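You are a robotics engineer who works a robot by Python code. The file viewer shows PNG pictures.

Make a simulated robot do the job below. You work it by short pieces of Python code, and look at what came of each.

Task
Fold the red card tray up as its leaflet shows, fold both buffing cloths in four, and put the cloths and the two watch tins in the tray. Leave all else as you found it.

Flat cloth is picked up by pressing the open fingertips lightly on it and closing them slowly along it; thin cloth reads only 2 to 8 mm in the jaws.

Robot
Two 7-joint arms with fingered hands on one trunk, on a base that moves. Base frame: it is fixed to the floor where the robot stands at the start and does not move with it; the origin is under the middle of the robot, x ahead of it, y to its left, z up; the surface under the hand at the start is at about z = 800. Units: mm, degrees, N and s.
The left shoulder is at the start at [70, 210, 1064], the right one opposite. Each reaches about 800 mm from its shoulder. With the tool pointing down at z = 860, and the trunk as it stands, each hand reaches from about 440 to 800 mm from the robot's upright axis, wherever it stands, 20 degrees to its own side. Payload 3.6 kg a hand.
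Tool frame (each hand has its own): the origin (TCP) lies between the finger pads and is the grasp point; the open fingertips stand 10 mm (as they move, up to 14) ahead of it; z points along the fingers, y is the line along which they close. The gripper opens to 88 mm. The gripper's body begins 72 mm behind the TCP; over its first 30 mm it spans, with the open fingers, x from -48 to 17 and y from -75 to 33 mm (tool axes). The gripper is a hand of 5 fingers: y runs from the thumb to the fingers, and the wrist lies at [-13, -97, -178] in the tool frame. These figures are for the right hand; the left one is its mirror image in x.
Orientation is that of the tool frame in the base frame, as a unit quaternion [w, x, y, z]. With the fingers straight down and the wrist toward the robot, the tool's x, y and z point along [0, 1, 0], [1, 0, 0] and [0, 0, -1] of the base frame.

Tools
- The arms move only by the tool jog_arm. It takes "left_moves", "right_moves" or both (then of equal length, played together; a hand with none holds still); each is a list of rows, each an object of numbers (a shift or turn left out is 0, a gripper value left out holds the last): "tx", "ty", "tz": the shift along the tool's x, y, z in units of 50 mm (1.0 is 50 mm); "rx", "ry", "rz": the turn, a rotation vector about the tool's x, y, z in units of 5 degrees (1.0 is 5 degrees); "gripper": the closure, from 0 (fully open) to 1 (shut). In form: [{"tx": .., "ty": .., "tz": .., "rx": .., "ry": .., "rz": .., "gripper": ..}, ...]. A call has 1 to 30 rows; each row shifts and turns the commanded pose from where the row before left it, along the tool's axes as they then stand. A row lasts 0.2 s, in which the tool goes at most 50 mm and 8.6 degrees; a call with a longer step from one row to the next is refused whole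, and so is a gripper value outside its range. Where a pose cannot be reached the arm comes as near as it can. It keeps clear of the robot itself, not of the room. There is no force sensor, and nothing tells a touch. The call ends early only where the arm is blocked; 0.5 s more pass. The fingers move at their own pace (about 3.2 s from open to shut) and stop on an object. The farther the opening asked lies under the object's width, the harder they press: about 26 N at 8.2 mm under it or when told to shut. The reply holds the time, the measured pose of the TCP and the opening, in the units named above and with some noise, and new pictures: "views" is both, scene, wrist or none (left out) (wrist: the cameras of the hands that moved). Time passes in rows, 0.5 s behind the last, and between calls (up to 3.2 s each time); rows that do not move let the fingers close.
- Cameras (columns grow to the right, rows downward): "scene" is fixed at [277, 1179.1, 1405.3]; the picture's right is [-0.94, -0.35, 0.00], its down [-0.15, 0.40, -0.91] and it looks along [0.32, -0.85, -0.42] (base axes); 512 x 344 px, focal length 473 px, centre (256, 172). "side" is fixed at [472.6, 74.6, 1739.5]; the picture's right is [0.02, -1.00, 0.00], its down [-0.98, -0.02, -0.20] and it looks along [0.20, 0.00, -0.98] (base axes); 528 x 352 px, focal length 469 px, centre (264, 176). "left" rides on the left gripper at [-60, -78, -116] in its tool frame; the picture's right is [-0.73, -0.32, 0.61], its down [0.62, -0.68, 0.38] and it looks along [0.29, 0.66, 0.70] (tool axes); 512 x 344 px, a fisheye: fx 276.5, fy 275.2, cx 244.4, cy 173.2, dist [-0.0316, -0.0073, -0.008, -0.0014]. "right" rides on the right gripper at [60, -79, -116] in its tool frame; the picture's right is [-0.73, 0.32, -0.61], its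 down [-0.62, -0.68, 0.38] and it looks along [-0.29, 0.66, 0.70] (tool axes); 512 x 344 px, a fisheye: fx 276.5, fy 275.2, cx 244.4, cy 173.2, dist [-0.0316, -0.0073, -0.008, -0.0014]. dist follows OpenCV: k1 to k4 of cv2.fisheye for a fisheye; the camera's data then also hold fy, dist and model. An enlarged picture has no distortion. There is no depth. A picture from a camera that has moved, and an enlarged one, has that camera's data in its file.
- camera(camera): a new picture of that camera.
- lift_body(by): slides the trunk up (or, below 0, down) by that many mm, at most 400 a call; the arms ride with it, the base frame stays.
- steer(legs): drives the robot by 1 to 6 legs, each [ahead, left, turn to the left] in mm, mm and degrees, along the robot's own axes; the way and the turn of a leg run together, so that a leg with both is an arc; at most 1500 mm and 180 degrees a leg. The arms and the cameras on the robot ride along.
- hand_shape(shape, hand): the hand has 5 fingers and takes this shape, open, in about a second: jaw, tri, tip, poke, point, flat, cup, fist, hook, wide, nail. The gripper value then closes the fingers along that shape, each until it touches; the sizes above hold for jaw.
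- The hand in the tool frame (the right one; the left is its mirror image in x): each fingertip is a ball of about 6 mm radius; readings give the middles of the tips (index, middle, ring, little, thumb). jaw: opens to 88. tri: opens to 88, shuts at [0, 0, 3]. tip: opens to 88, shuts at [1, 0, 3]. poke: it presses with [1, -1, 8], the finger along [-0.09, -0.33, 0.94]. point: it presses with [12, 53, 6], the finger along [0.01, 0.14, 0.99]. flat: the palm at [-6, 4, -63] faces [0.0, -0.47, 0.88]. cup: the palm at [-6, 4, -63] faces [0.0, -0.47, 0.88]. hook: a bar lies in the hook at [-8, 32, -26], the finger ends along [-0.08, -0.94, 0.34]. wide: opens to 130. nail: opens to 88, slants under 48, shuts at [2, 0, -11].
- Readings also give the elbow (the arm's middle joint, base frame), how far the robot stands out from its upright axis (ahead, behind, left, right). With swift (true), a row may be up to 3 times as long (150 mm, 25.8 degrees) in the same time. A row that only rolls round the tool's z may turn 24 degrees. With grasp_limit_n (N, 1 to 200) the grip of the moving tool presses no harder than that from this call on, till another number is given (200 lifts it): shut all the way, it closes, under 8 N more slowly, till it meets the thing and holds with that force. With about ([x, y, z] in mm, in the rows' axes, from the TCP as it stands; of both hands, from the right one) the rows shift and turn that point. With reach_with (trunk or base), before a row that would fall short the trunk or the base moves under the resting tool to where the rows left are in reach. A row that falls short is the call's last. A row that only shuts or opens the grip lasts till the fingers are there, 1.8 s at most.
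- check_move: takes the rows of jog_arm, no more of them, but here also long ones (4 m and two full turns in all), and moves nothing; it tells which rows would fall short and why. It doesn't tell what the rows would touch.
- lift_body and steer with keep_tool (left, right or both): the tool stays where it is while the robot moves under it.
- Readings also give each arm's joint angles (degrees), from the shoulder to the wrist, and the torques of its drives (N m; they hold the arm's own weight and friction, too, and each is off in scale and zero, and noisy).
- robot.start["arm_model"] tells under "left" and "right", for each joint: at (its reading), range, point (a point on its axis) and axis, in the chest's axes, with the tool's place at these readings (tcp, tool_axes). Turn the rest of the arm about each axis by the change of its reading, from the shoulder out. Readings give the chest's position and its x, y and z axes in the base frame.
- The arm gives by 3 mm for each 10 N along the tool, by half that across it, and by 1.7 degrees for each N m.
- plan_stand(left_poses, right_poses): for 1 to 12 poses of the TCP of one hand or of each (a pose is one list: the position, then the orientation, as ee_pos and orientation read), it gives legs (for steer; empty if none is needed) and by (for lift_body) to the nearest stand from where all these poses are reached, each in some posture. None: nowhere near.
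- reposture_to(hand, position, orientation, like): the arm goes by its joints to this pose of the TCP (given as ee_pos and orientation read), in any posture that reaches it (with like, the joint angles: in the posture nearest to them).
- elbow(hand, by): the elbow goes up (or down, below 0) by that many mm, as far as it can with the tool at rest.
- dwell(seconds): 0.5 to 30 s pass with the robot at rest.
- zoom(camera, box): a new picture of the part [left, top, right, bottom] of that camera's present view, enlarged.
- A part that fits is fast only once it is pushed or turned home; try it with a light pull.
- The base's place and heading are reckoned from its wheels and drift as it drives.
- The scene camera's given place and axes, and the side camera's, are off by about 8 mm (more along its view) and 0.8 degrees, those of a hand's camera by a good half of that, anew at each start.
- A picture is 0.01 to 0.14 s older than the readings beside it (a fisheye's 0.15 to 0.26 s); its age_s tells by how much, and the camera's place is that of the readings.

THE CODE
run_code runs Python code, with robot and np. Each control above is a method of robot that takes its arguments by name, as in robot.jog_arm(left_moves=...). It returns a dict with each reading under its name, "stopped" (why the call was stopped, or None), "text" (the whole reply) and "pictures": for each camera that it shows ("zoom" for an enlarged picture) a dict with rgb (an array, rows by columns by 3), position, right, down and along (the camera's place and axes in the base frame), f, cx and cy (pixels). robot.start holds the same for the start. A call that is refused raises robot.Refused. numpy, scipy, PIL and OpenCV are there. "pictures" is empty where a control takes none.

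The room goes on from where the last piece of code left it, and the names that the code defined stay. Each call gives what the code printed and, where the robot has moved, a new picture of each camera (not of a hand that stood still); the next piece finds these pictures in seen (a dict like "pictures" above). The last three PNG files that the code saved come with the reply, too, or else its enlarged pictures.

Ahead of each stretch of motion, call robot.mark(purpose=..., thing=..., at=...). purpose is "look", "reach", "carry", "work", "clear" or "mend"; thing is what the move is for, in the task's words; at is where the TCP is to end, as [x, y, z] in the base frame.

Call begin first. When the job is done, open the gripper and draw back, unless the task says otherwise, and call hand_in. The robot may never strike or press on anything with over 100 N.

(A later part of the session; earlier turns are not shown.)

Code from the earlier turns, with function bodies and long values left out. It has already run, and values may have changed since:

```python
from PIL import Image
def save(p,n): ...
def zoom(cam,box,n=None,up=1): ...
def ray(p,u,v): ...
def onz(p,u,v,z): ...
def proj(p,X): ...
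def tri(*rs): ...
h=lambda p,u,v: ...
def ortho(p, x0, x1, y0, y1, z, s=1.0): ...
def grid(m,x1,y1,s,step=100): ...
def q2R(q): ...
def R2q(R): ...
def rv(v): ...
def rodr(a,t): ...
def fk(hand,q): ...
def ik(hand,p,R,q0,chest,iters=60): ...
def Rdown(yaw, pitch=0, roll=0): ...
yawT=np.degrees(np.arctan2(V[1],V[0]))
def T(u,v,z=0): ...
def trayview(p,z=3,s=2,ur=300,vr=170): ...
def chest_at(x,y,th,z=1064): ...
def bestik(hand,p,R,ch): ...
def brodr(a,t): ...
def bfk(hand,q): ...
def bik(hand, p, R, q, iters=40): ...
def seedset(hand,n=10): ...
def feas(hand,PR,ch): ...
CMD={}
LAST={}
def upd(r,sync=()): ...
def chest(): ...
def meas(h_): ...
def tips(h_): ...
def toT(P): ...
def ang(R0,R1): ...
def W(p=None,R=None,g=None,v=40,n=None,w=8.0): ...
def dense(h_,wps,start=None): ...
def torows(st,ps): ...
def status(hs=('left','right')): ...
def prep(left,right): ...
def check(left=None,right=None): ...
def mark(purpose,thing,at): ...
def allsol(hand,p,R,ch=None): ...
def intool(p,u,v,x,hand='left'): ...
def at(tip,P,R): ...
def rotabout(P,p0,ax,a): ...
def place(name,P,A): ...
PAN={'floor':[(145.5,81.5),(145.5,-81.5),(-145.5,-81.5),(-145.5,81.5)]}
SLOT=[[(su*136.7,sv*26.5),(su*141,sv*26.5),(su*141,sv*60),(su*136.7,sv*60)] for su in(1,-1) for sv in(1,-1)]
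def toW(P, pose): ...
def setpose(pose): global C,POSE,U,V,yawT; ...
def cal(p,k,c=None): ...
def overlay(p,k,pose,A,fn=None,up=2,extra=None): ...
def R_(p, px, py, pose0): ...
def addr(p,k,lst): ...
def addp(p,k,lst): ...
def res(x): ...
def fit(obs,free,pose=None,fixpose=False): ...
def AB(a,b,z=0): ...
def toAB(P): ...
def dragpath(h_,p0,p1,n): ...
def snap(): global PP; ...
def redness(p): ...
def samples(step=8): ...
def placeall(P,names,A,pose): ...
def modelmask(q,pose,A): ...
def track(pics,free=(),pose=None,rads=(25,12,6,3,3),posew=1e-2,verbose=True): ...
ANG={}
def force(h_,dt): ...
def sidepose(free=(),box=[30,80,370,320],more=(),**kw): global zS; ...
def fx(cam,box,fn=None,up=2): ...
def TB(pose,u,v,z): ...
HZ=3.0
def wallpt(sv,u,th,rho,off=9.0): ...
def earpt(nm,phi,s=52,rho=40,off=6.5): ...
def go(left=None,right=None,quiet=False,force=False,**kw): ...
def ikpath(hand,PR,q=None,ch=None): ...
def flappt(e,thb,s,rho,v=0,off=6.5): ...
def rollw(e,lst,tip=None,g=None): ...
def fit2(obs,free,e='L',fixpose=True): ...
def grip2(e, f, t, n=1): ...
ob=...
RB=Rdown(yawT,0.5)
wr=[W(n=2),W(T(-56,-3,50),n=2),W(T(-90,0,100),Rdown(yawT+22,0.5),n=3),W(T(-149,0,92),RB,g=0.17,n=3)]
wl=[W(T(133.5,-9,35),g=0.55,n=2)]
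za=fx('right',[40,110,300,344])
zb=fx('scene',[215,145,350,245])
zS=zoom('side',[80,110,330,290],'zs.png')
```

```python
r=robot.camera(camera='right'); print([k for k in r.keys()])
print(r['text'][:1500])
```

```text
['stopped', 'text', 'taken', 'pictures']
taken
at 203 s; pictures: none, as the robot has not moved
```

```python
A0=dict(ANG); P0=POSE.copy()
ANG.setdefault('oR',0);ANG.setdefault('sR',0);ANG.setdefault('iR',0)
a=overlay(PP['left'],'left',POSE,ANG,'ol.png',2); b=overlay(PP['right'],'right',POSE,ANG,'or.png',2)
print(PAN['eRF'],PAN['eRN'],PAN['iL'],PAN['sL'],PAN['oL'],PAN['wF'])
print(SLOT)
```

```text
[(-142.5, 85), (-214, 85), (-219, 90), (-219, 125.5), (-193, 138.3), (-142.5, 141.2)] [(-142.5, -85), (-214, -85), (-219, -90), (-219, -125.5), (-193, -138.3), (-142.5, -141.2)] [(214.5, 78.3), (275.5, 75.3), (275.5, 58), (279, 57), (279, 29), (275.5, 28), (275.5, -28), (279, -29), (279, -57), (275.5, -58), (275.5, -75.3), (214.5, -78.3)] [(206.5, 78.5), (214.5, 78.3), (214.5, -78.3), (206.5, -78.5)] [(145.5, 82.5), (208, 82.5), (208, -82.5), (145.5, -82.5)] [(142.5, 81.5), (142.5, 143.5), (-142.5, 143.5), (-142.5, 81.5)]
[[(136.7, 26.5), (141, 26.5), (141, 60), (136.7, 60)], [(136.7, -26.5), (141, -26.5), (141, -60), (136.7, -60)], [(-136.7, 26.5), (-141, 26.5), (-141, 60), (-136.7, 60)], [(-136.7, -26.5), (-141, -26.5), (-141, -60), (-136.7, -60)]]
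at 203 s; pictures: ol.png, or.png
```

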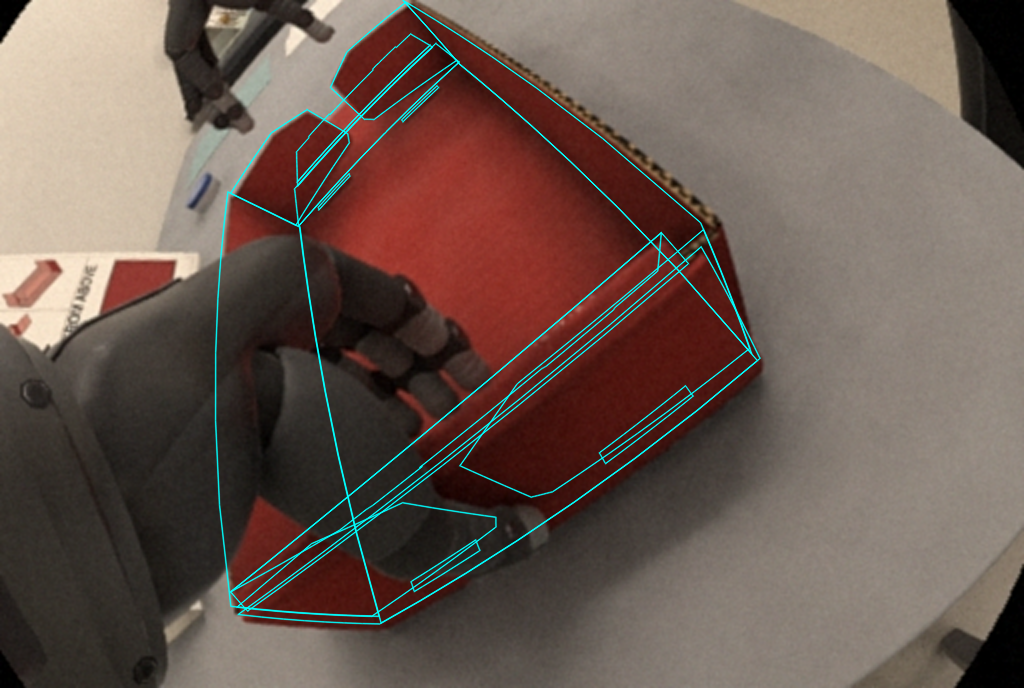

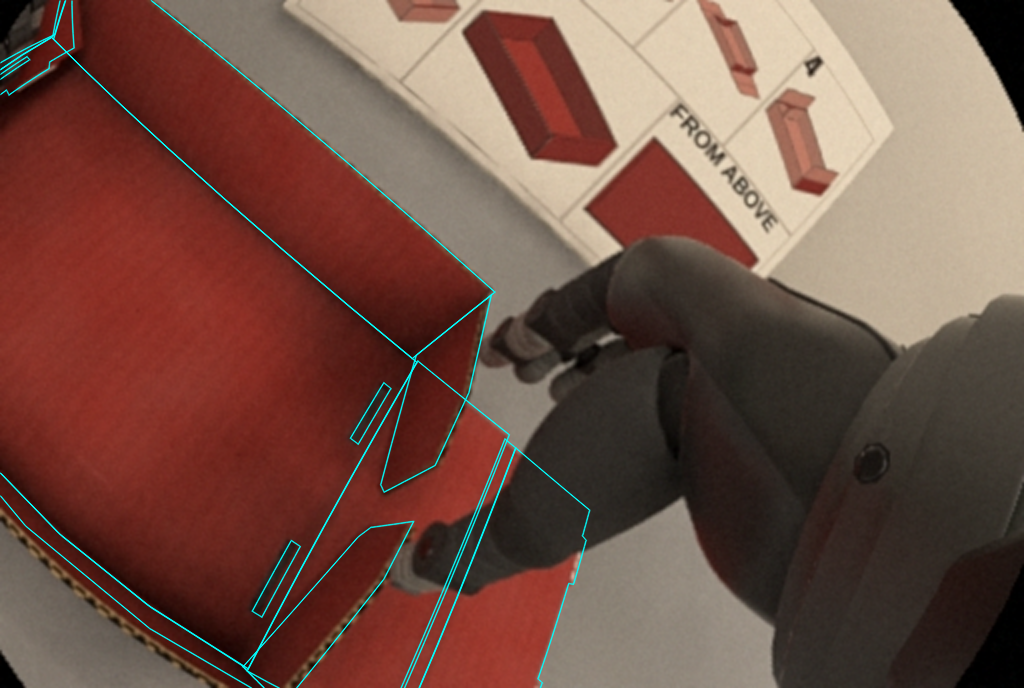

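```python
print(HZ)
for nm,sv in(('eRF',1),('eRN',-1)):
    for s,rho in((0,141.2),(25,139.8),(35,139.2),(45,138.6),(50.5,138.3),(76,125.5)):
        print(nm,s,place(nm,[(-142.5-s,sv*rho,1.5)],ANG)[0].round(1))
print([toT(t).round(1) for t in tips('right')]); print(LAST['right_fingertips'],LAST['right_grip_width'])
print([toT(t).round(1) for t in tips('left')]); print(LAST['left_fingertips'],LAST['left_grip_width'])
print(LAST['text'])
```

```text
3.0
eRF 0 [-144.    88.1   62.3]
eRF 25 [-148.3   63.5   63.6]
eRF 35 [-150.1   53.6   64. ]
eRF 45 [-151.8   43.8   64.5]
eRF 50.5 [-152.7   38.4   64.8]
eRF 76 [-157.2   12.    54.7]
eRN 0 [-144.   -86.3   62.5]
eRN 25 [-149.2  -61.8   62.9]
eRN 35 [-151.2  -52.    63.1]
eRN 45 [-153.3  -42.2   63.2]
eRN 50.5 [-154.5  -36.8   63.3]
eRN 76 [-159.8  -11.    52.4]
[array([-144.8,   31. ,   86.7]), array([-159.7,   39.3,   89.6]), array([-173.4,   43.5,   92.3]), array([-185.5,   43.4,  107.1]), array([-149.7,  -26. ,   87.4])]
[[4.7, 30.8, 5.5], [-10.2, 39.1, 2.7], [-23.9, 43.3, 0.0], [-36.0, 43.2, -14.8], [0.0, -26.2, 4.4]] 74.4
[array([105.7, -12.6,  33. ]), array([104.6,   1. ,  33.3]), array([104.7,  15.4,  36.3]), array([103.1,  27.9,  45.4]), array([157.7,  -7.2,  33.8])]
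[[-4.8, 25.4, 2.9], [8.8, 26.4, 2.6], [23.2, 26.1, -0.4], [35.7, 27.7, -9.5], [0.2, -26.7, 1.9]] 40.3
clock: 203.2
left_ee_pos: [607.9, 267.8, 835.8]
left_orientation: [0.001, 0.998, -0.063, 0.0]
left_grip_width: 40.3
left_shape: jaw
left_fingertips: [[-4.8, 25.4, 2.9], [8.8, 26.4, 2.6], [23.2, 26.1, -0.4], [35.7, 27.7, -9.5], [0.2, -26.7, 1.9]]
left_joint angles: [94.2, 29.1, -136.6, 89.6, -27.7, 23.6, 97.3]
left_joint torques: [13.83, 0.13, 3.96, -0.98, 0.07, 0.06, 0.1]
left_elbow: [510.0, 538.0, 1217.0]
right_ee_pos: [582.6, -11.8, 892.0]
right_orientation: [0.003, 0.747, 0.665, 0.002]
right_grip_width: 74.4
right_shape: jaw
right_fingertips: [[4.7, 30.8, 5.5], [-10.2, 39.1, 2.7], [-23.9, 43.3, 0.0], [-36.0, 43.2, -14.8], [0.0, -26.2, 4.4]]
right_joint angles: [30.1, 49.5, -47.9, 120.8, 24.8, -77.1, 55.4]
right_joint torques: [10.7, 5.69, 4.88, 1.8, -0.37, 0.47, 0.26]
right_elbow: [268.1, -211.0, 1041.0]
left joints allow a turn about the tool's z of: [90.0, -20.0]
right joints allow a turn about the tool's z of: [10.0, -170.0]
trunk travel left (down, up): [-753.0, 187.0]
robot x, y, heading: [123.7, 240.1, -6.6]
stands out: [550.0, 270.0, 420.0, 500.0]
chest position: [127.1, 237.6, 1217.4]
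chest axes: [[0.9933, -0.1156, -0.0027], [0.1156, 0.9933, 0.0004], [0.0026, -0.0007, 1.0]]
at 203 s; pictures: none, as the robot has not moved
```

```python
Rr=Rdown(yawT+2.3,-1.5)
mark('work','red card tray',T(-151.6,0,65))
go(right=[W(T(-151.6,0,73),Rr,g=0.17,n=3)])
print([toT(t).round(1) for t in tips('right')])
snap(); overlay(PP['right'],'right',POSE,ANG,'or.png',2,tips('right'))
z=zoom('left',[60,0,240,120],'zl.png',2)
```

```text
right p [582.1 -14.7 874.2] T [-152.5    0.    74.2] dev [-0.1 -0.9  1.2] dang 0.0 w 72.2 q [ 30.  50. -48. 118.  27. -74.  52.] el [266.0, -211.0, 1039.0]
[array([-145.5,   41.8,   69.7]), array([-160.3,   42.5,   68.6]), array([-174.7,   44.3,   73. ]), array([-186.5,   44.6,   86.5]), array([-154.4,  -42.5,   73.3])]
at 204 s; pictures: scene, right, side, or.png, zl.png
```

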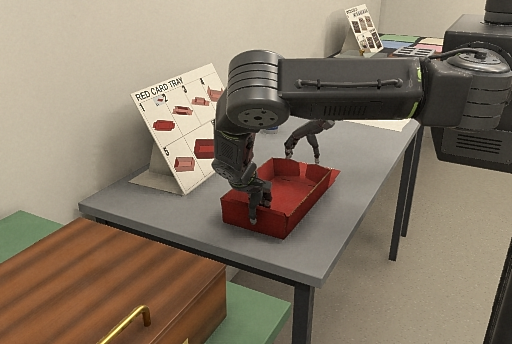

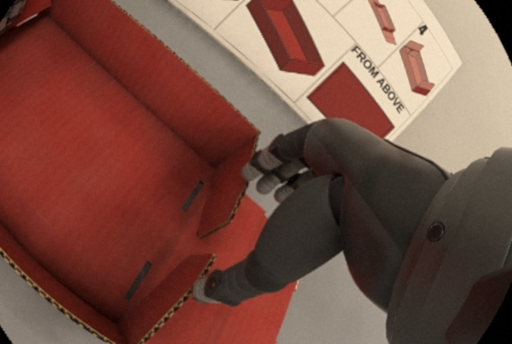

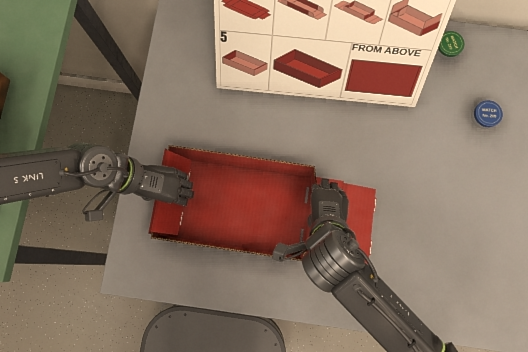

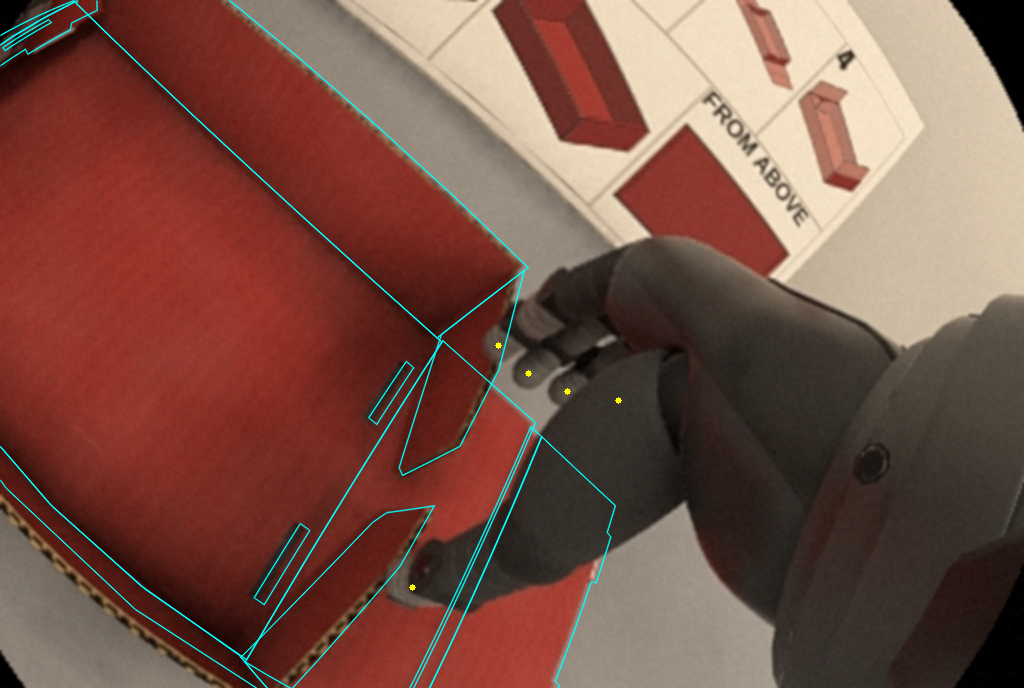

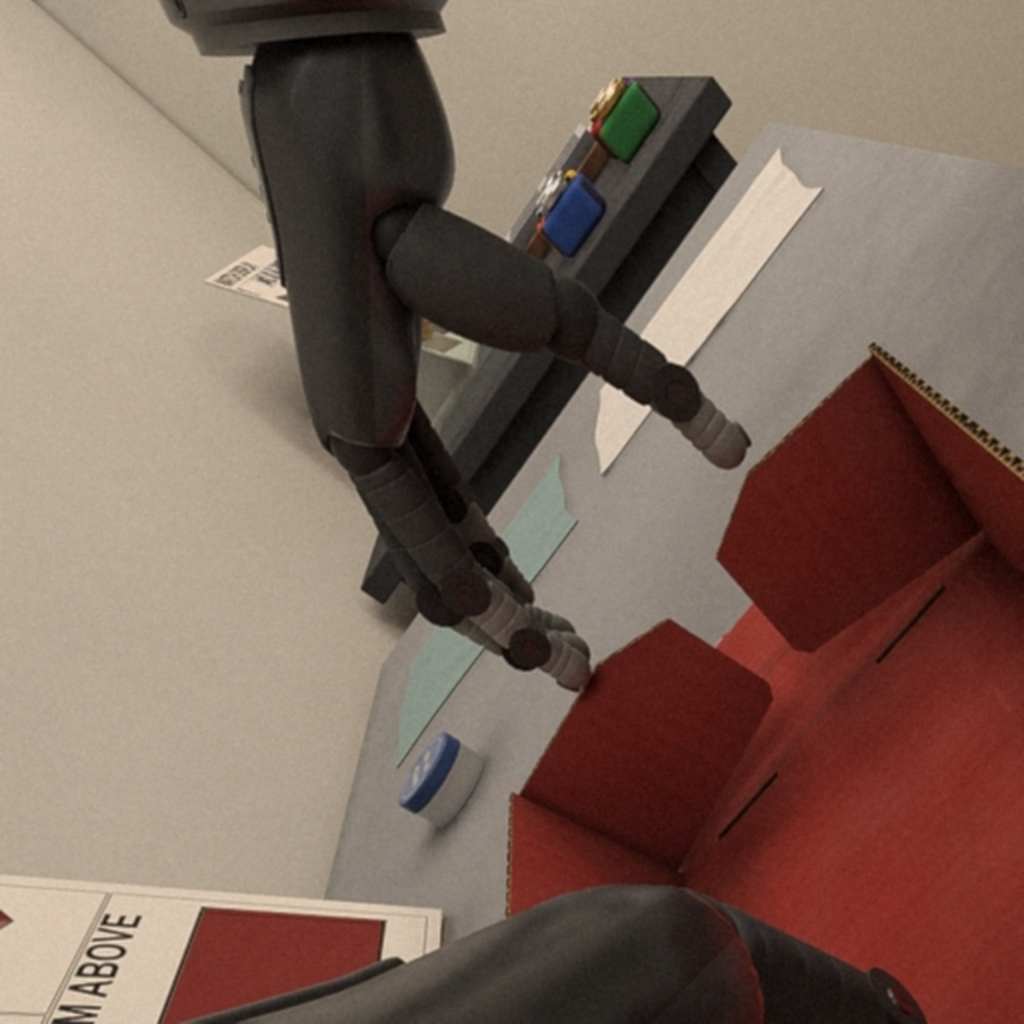

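```python
zl=z
zr=zoom('right',[120,100,330,330],'zr.png',2); print(zr['rgb'].shape, zl['rgb'].shape)
```

```text
(512, 512, 3) (512, 512, 3)
at 204 s; pictures: zr.png
```

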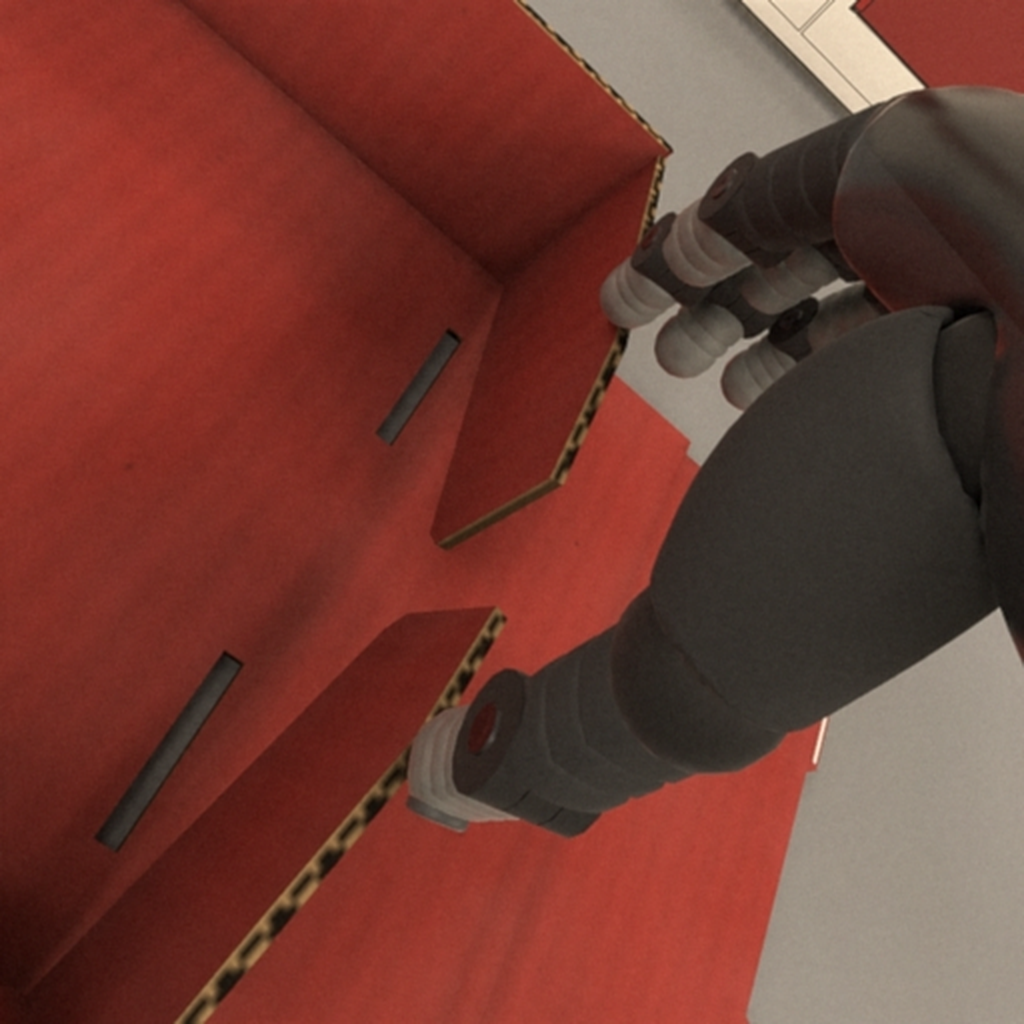

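```python
def tr2(a,pa,b,pb):
    rs=[ray(cal(a[0],a[1]),pa[0]/2,pa[1]/2),ray(cal(b[0],b[1]),pb[0]/2,pb[1]/2)]
    A=sum(np.eye(3)-np.outer(d,d) for o,d in rs); bb=sum((np.eye(3)-np.outer(d,d))@o for o,d in rs); X=np.linalg.solve(A,bb)
    return X,[np.linalg.norm((X-o)-d*((X-o)@d)) for o,d in rs]
for nm,pl,pr in [('F tiptop',(668,620),(553,477)),('F walltop',(517,796),(658,155)),('N tiptop',(717,557),(495,607)),('F tipbot',(773,688),(438,546)),('slotF in',(776,775),(385,438)),('slotN in',(878,660),(234,660))]:
    X,e=tr2((zl,'left'),pl,(zr,'right'),pr); print(nm,toT(X).round(1),np.round(e,1))
for nm,sv in(('eRF',1),('eRN',-1)):
    for s,rho in((0,141.2),(50.5,138.3),(76.5,125.5),(76.5,90)):
        print(nm,s,place(nm,[(-142.5-s,sv*rho,3)],ANG)[0].round(1))
```

```text
F tiptop [-154.6   12.2   54.1] [0. 0.]
F walltop [-139.4   87.9   59.7] [0.2 0.2]
N tiptop [-155.9  -13.5   54.4] [0.2 0.2]
F tipbot [-155.8    7.4   14.4] [0.4 0.4]
slotF in [-137.6   26.6    0.3] [0. 0.]
slotN in [-137.5  -27.6    1. ] [0.3 0.3]
eRF 0 [-142.5   87.9   62.4]
eRF 50.5 [-151.3   38.1   64.8]
eRF 76.5 [-155.8   11.3   54.8]
eRF 76.5 [-155.8    7.5   19.5]
eRN 0 [-142.5  -86.    62.5]
eRN 50.5 [-153.   -36.5   63.3]
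eRN 76.5 [-158.4  -10.2   52.5]
eRN 76.5 [-158.4   -7.5   17.1]
at 204 s; pictures: none, as the robot has not moved
```

```python
mark('work','red card tray',T(-148.4,0,64))
go(right=[W(T(-148.4,0,71.5),Rr,g=0.17,n=1),W(T(-148.2,0,68),Rr,g=0.19,n=1),W(T(-148.0,0,64),Rr,g=0.27,n=3)])
print([toT(t).round(1) for t in tips('right')]); status(['left']); print([toT(t).round(1) for t in tips('left')])
snap()
zl=zoom('left',[60,0,240,120],'zl.png',2); zr=zoom('right',[120,100,330,330],'zr.png',2)
Image.fromarray(PP['left']['rgb']).resize((1024,688),Image.BICUBIC).save('left.png')
```

```text
right p [582.3 -11.  868.1] T [-148.8   -0.2   68.1] dev [-0.3 -0.8  4.1] dang 0.7 w 60.5 q [ 29.  49. -49. 117.  25. -73.  53.] el [265.0, -207.0, 1035.0]
[array([-142.4,   36.7,   64.9]), array([-155.4,   37.4,   63.8]), array([-170.1,   40. ,   67.8]), array([-182.8,   41. ,   79.6]), array([-150.7,  -38.6,   66.7])]
left p [607.1 268.1 836. ] T [131.2  -8.4  36. ] dev [ 0.3 -2.3  1. ] dang 0.2 w 39.7 q [  94.   29. -136.   89.  -28.   24.   97.] el [510.0, 538.0, 1216.0]
[array([104.6, -13.3,  32.1]), array([104.6,  -0.1,  32.8]), array([105. ,  14.6,  36.5]), array([103.3,  27.1,  45.6]), array([157.9,  -8.1,  34. ])]
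at 206 s; pictures: scene, right, side, zl.png, zr.png, left.png
```

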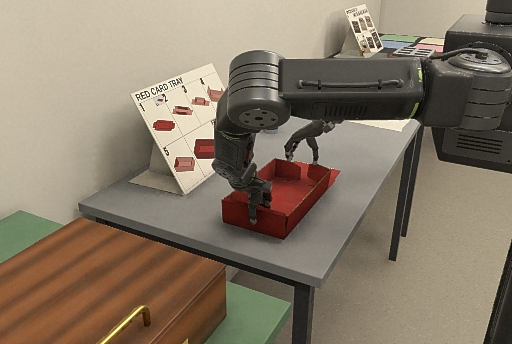

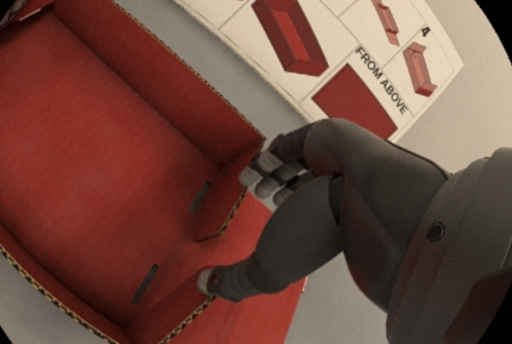

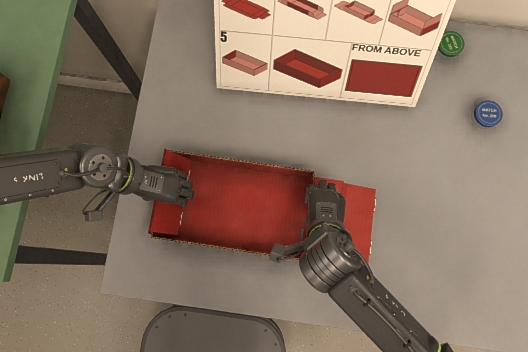

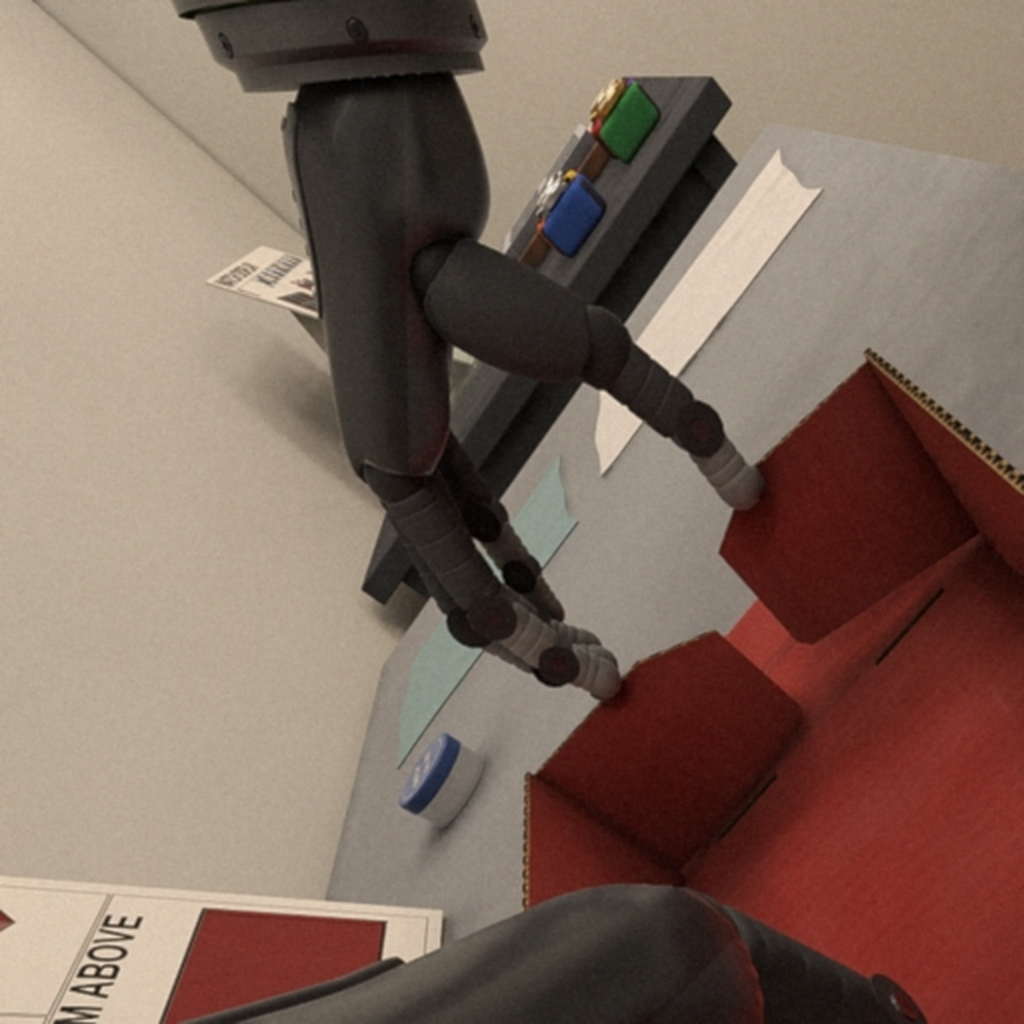

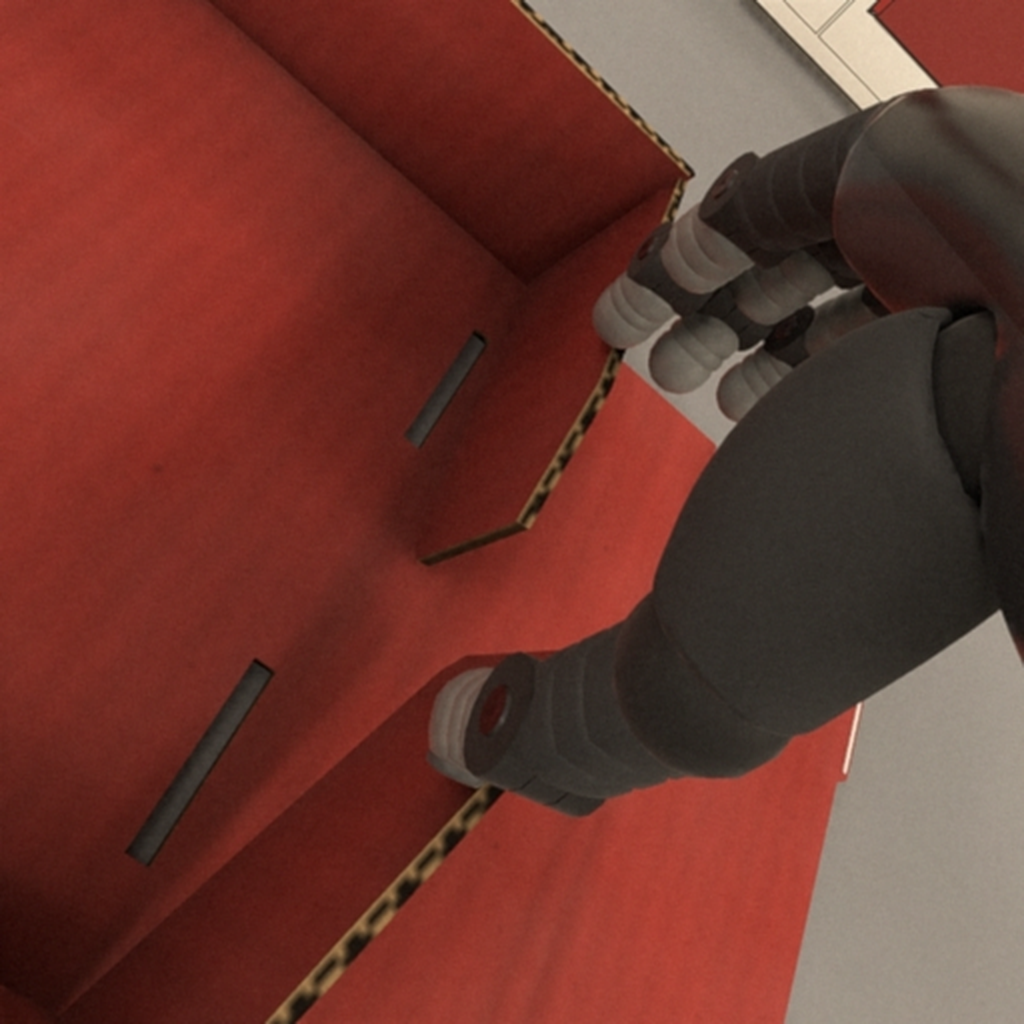

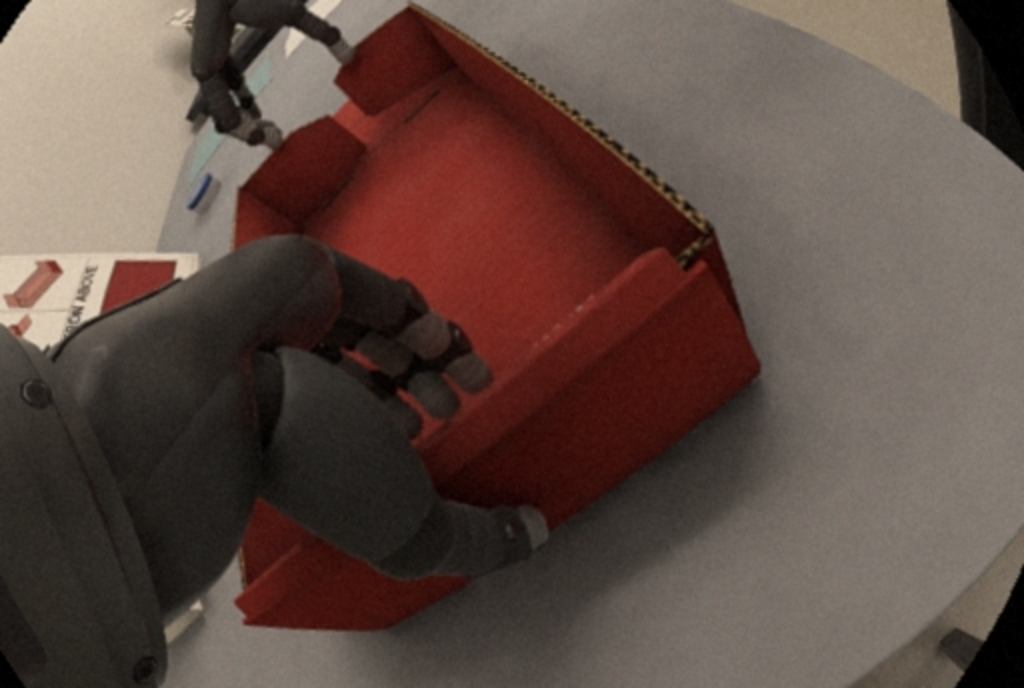

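```python
Rl=CMD['left'][1]
mark('work','red card tray',T(142,-9,31))
go(left=[W(T(136,-9,33),Rl,g=0.66,n=2),W(T(140,-9,31),Rl,g=0.78,n=2),W(T(142,-9,30),Rl,g=0.9,n=3),W(n=2)])
print([toT(t).round(1) for t in tips('left')]); status(['right'])
snap()
Image.fromarray(PP['left']['rgb']).resize((1024,688),Image.BICUBIC).save('left.png')
zr=zoom('right',[0,0,120,120],'zr.png',2)
zS=zoom('side',[80,110,330,290],'zs.png',2)
```

```text
left p [607.8 276.9 831.1] T [140.1  -8.8  31.1] dev [ 0.  -2.   1.1] dang 0.3 w 11.2 q [  94.   30. -136.   89.  -28.   24.   96.] el [508.0, 544.0, 1213.0]
[array([130. , -14.8,  27.8]), array([130. ,   0.8,  29.8]), array([129.6,  14. ,  31.2]), array([131. ,  27.2,  40.4]), array([148.5,  -8.2,  30.3])]
right p [582.5 -11.2 864.2] T [-149.     0.    64.2] dev [-0.1 -1.   0.2] dang 0.1 w 62.0 q [ 29.  49. -49. 117.  25. -73.  53.] el [266.0, -207.0, 1034.0]
at 210 s; pictures: scene, right, left, side, left.png, zr.png, zs.png
```

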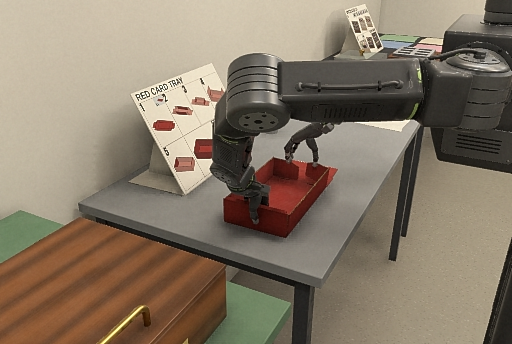

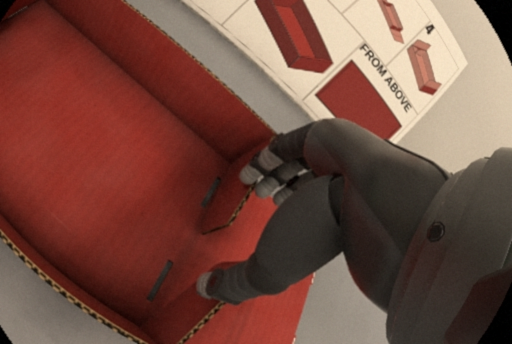

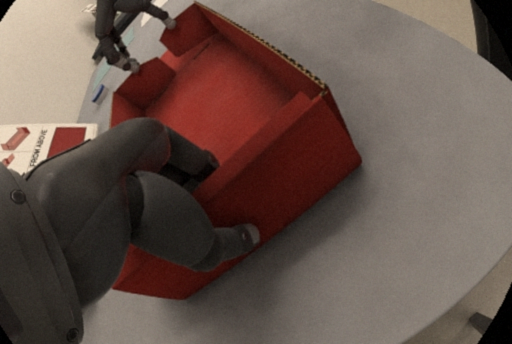

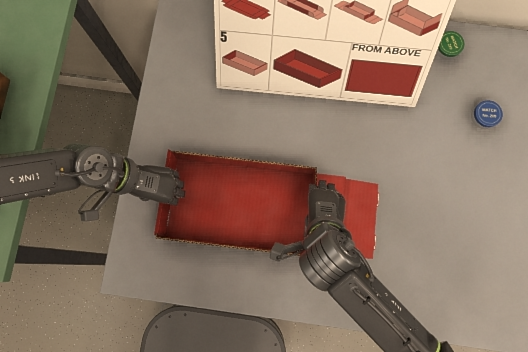

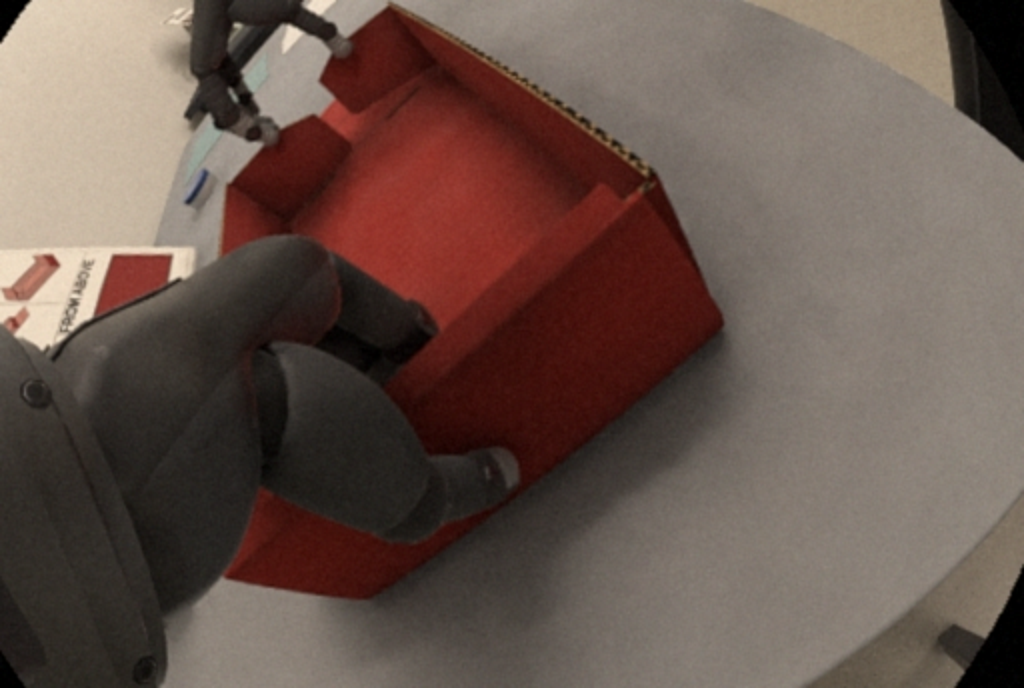

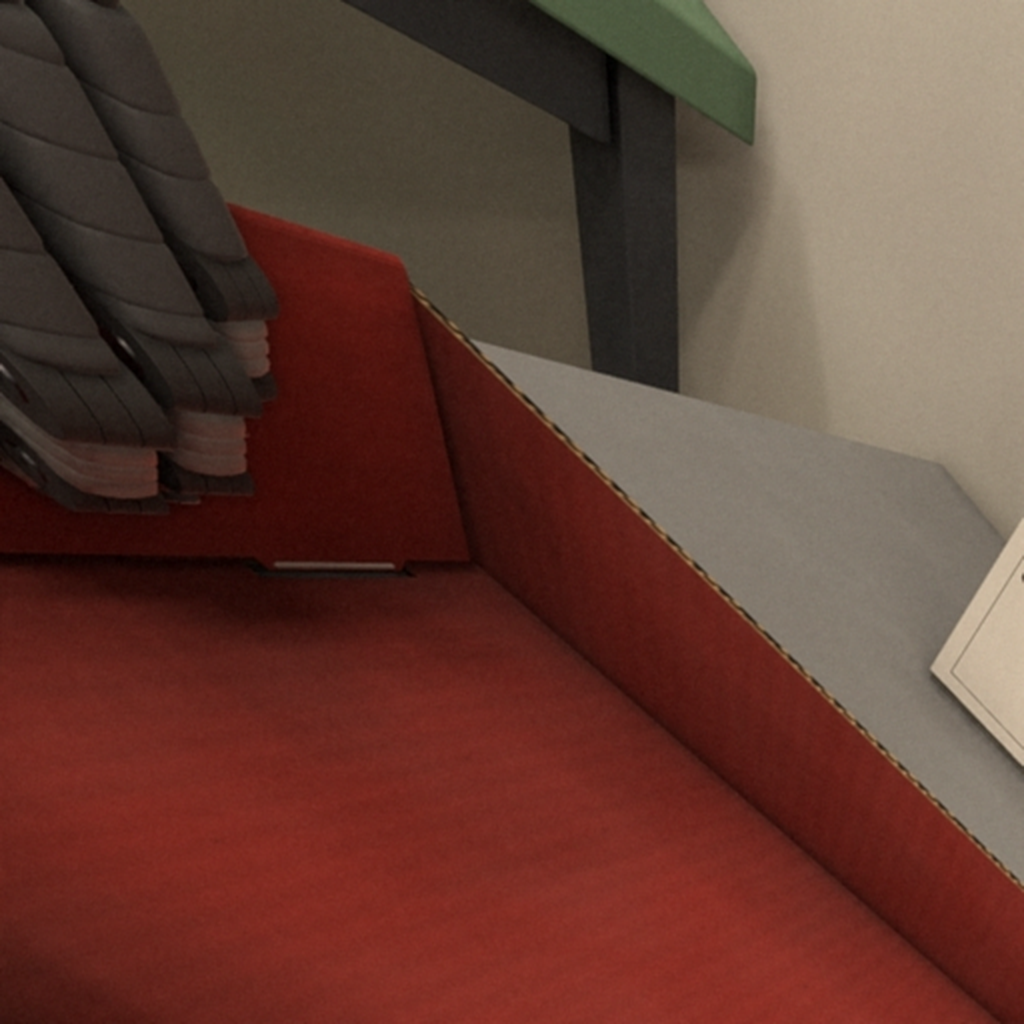

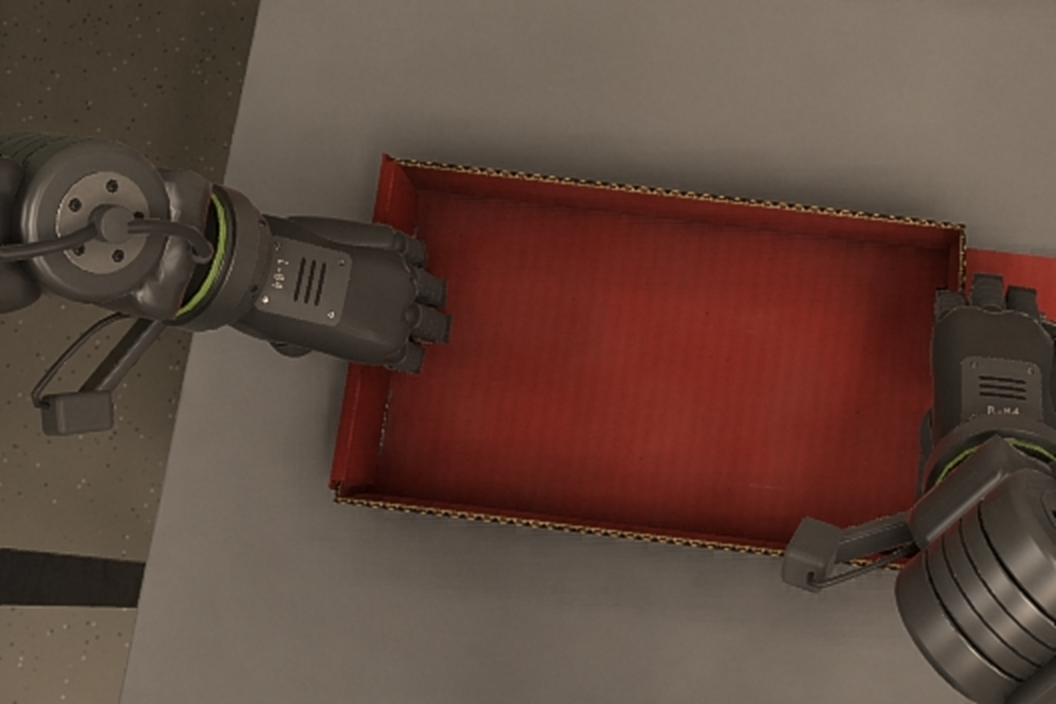

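```python
print(LAST['text'][:300])
zr=zoom('right',[0,0,60,50],'zr.png',2)
zl=zoom('left',[270,60,370,160],'zl.png',2)
zc=zoom('scene',[205,150,345,245],'zc.png',2)
```

```text
clock: 209.7
left_ee_pos: [607.8, 276.9, 831.1]
left_orientation: [0.0, 0.998, -0.063, 0.0]
left_grip_width: 11.2
left_shape: jaw
left_fingertips: [[-6.0, 10.1, 3.3], [9.6, 10.0, 1.3], [22.9, 10.3, -0.1], [36.0, 8.8, -9.3], [0.5, -8.4, 0.8]]
left_joint angles: [93.5, 30.3, -136.5, 89.4, -27.9, 24.0,
at 210 s; pictures: zr.png, zl.png, zc.png
```

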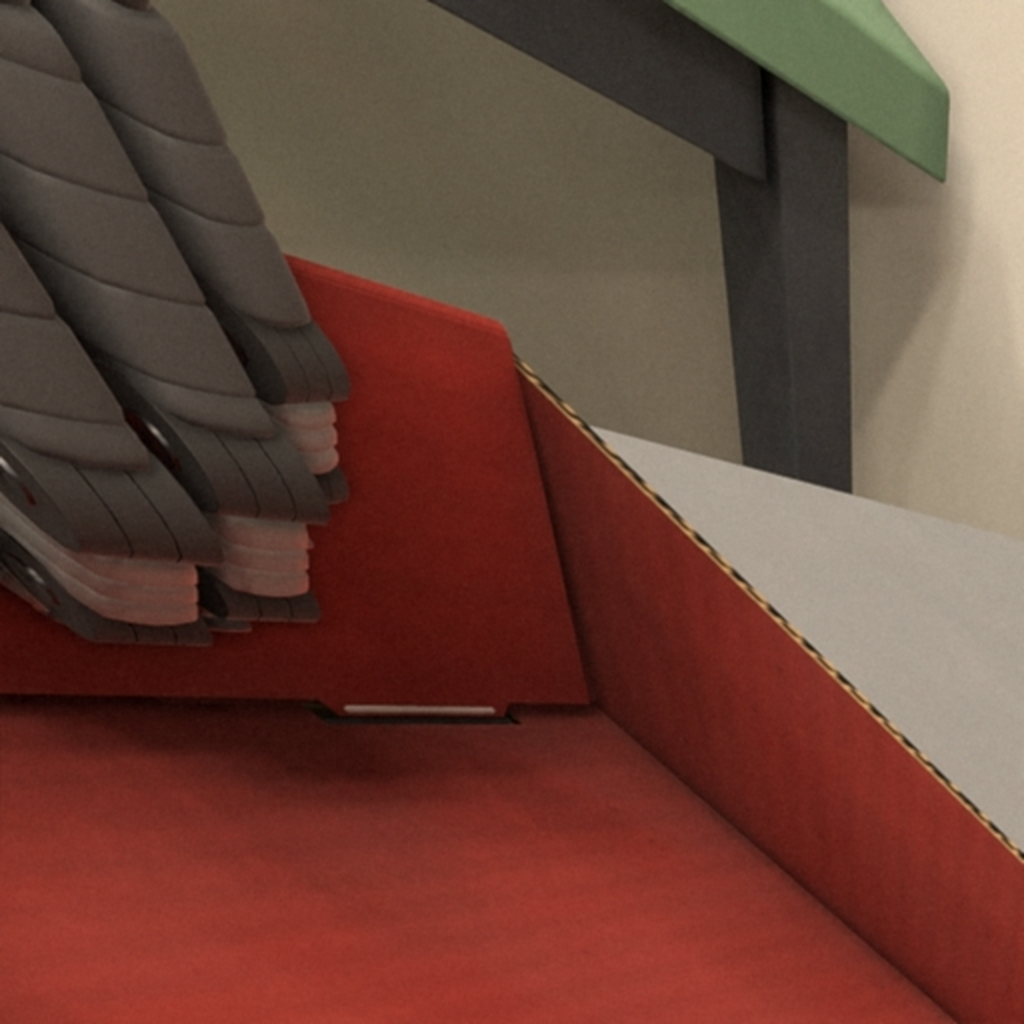

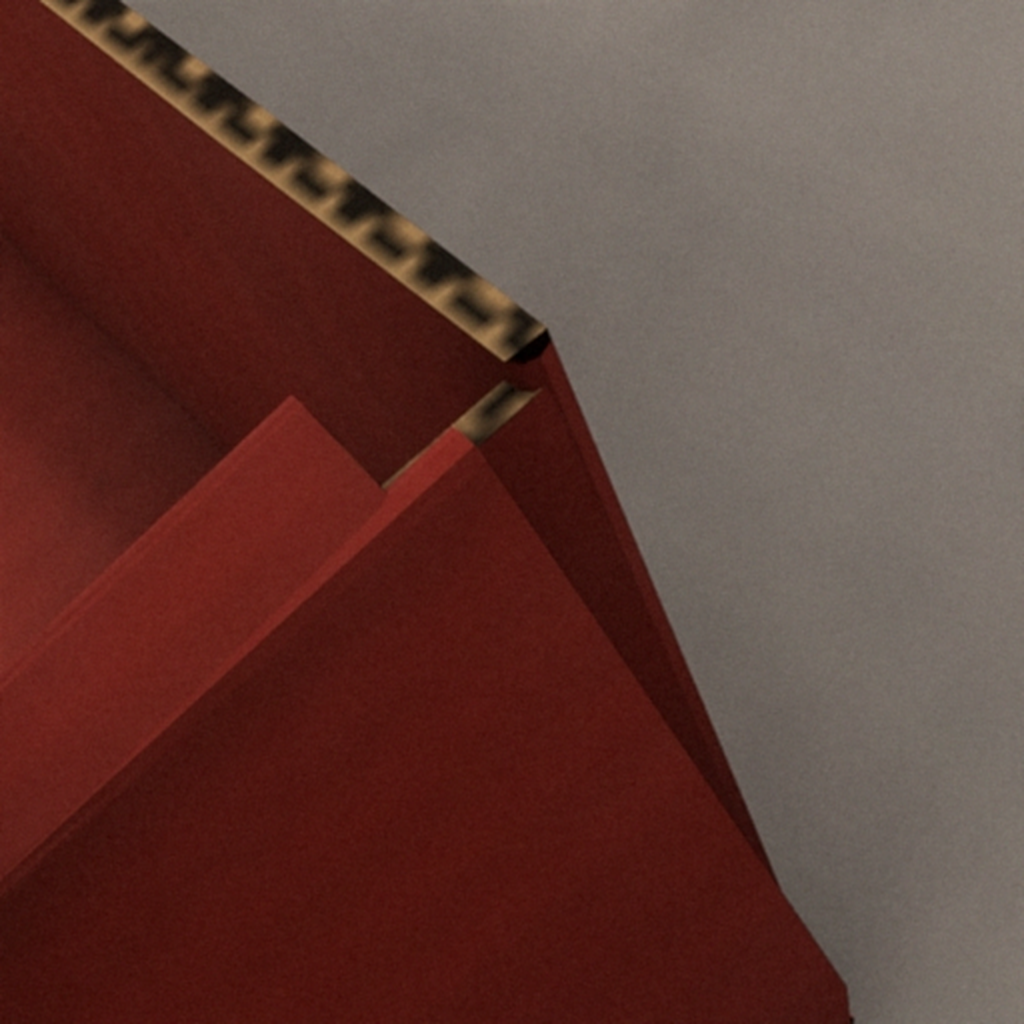

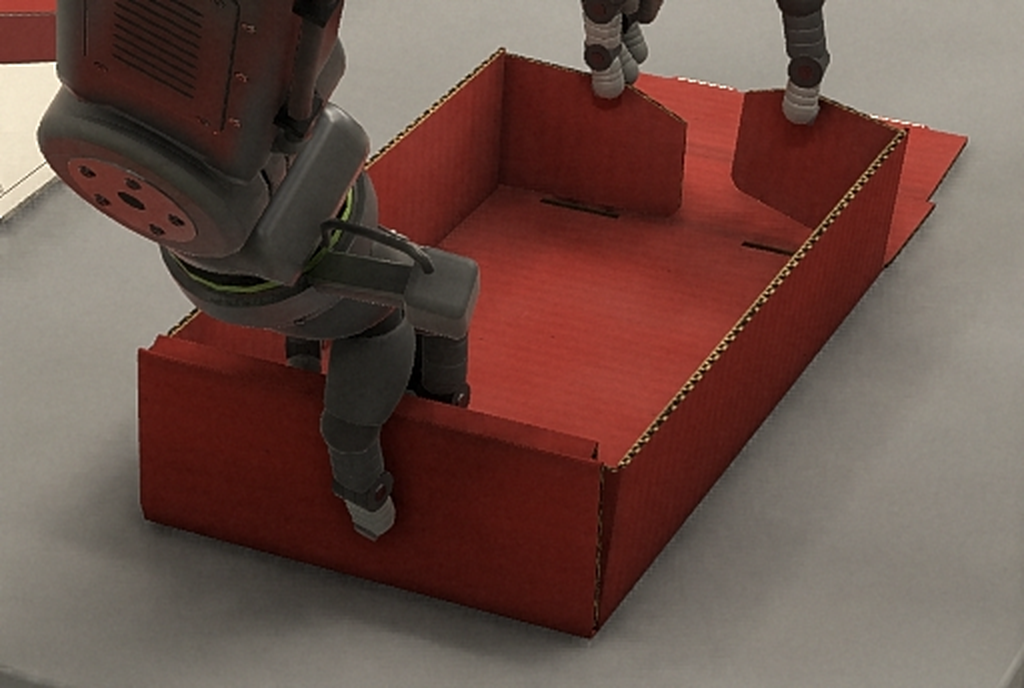

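```python
mark('work','red card tray',T(141,-9,21))
r=go(left=[W(T(141,-9,21),Rl,g=0.95,n=4),W(n=1)])
print([toT(t).round(1) for t in tips('left')]); print([k for k in r.keys()])
zr=zoom('right',[0,0,60,50],'zr.png',2)
zl=zoom('left',[270,50,370,150],'zl.png',2)
```

```text
left p [608.2 276.2 828.8] T [139.4  -8.3  28.8] dev [ 0.5 -1.7  7.8] dang 0.4 w 9.0 q [  93.   30. -136.   88.  -28.   24.   96.] el [508.0, 542.0, 1209.0]
[array([131.5, -13.6,  26. ]), array([129.7,   0.5,  25.8]), array([130.2,  14.1,  29.5]), array([130.6,  27.3,  38.6]), array([147.8,  -7.7,  28. ])]
['stopped', 'text', 'clock', 'left_ee_pos', 'left_orientation', 'left_grip_width', 'left_shape', 'left_fingertips', 'left_joint angles', 'left_joint torques', 'left_elbow', 'right_ee_pos', 'right_orientation', 'right_grip_width', 'right_shape', 'right_fingertips', 'right_joint angles', 'right_joint torques', 'right_elbow', "left joints allow a turn about the tool's z of", 'trunk travel left (down, up)', 'robot x, y, heading', 'stands out', 'chest position', 'chest axes', 'pictures']
at 211 s; pictures: scene, side, zr.png, zl.png
```

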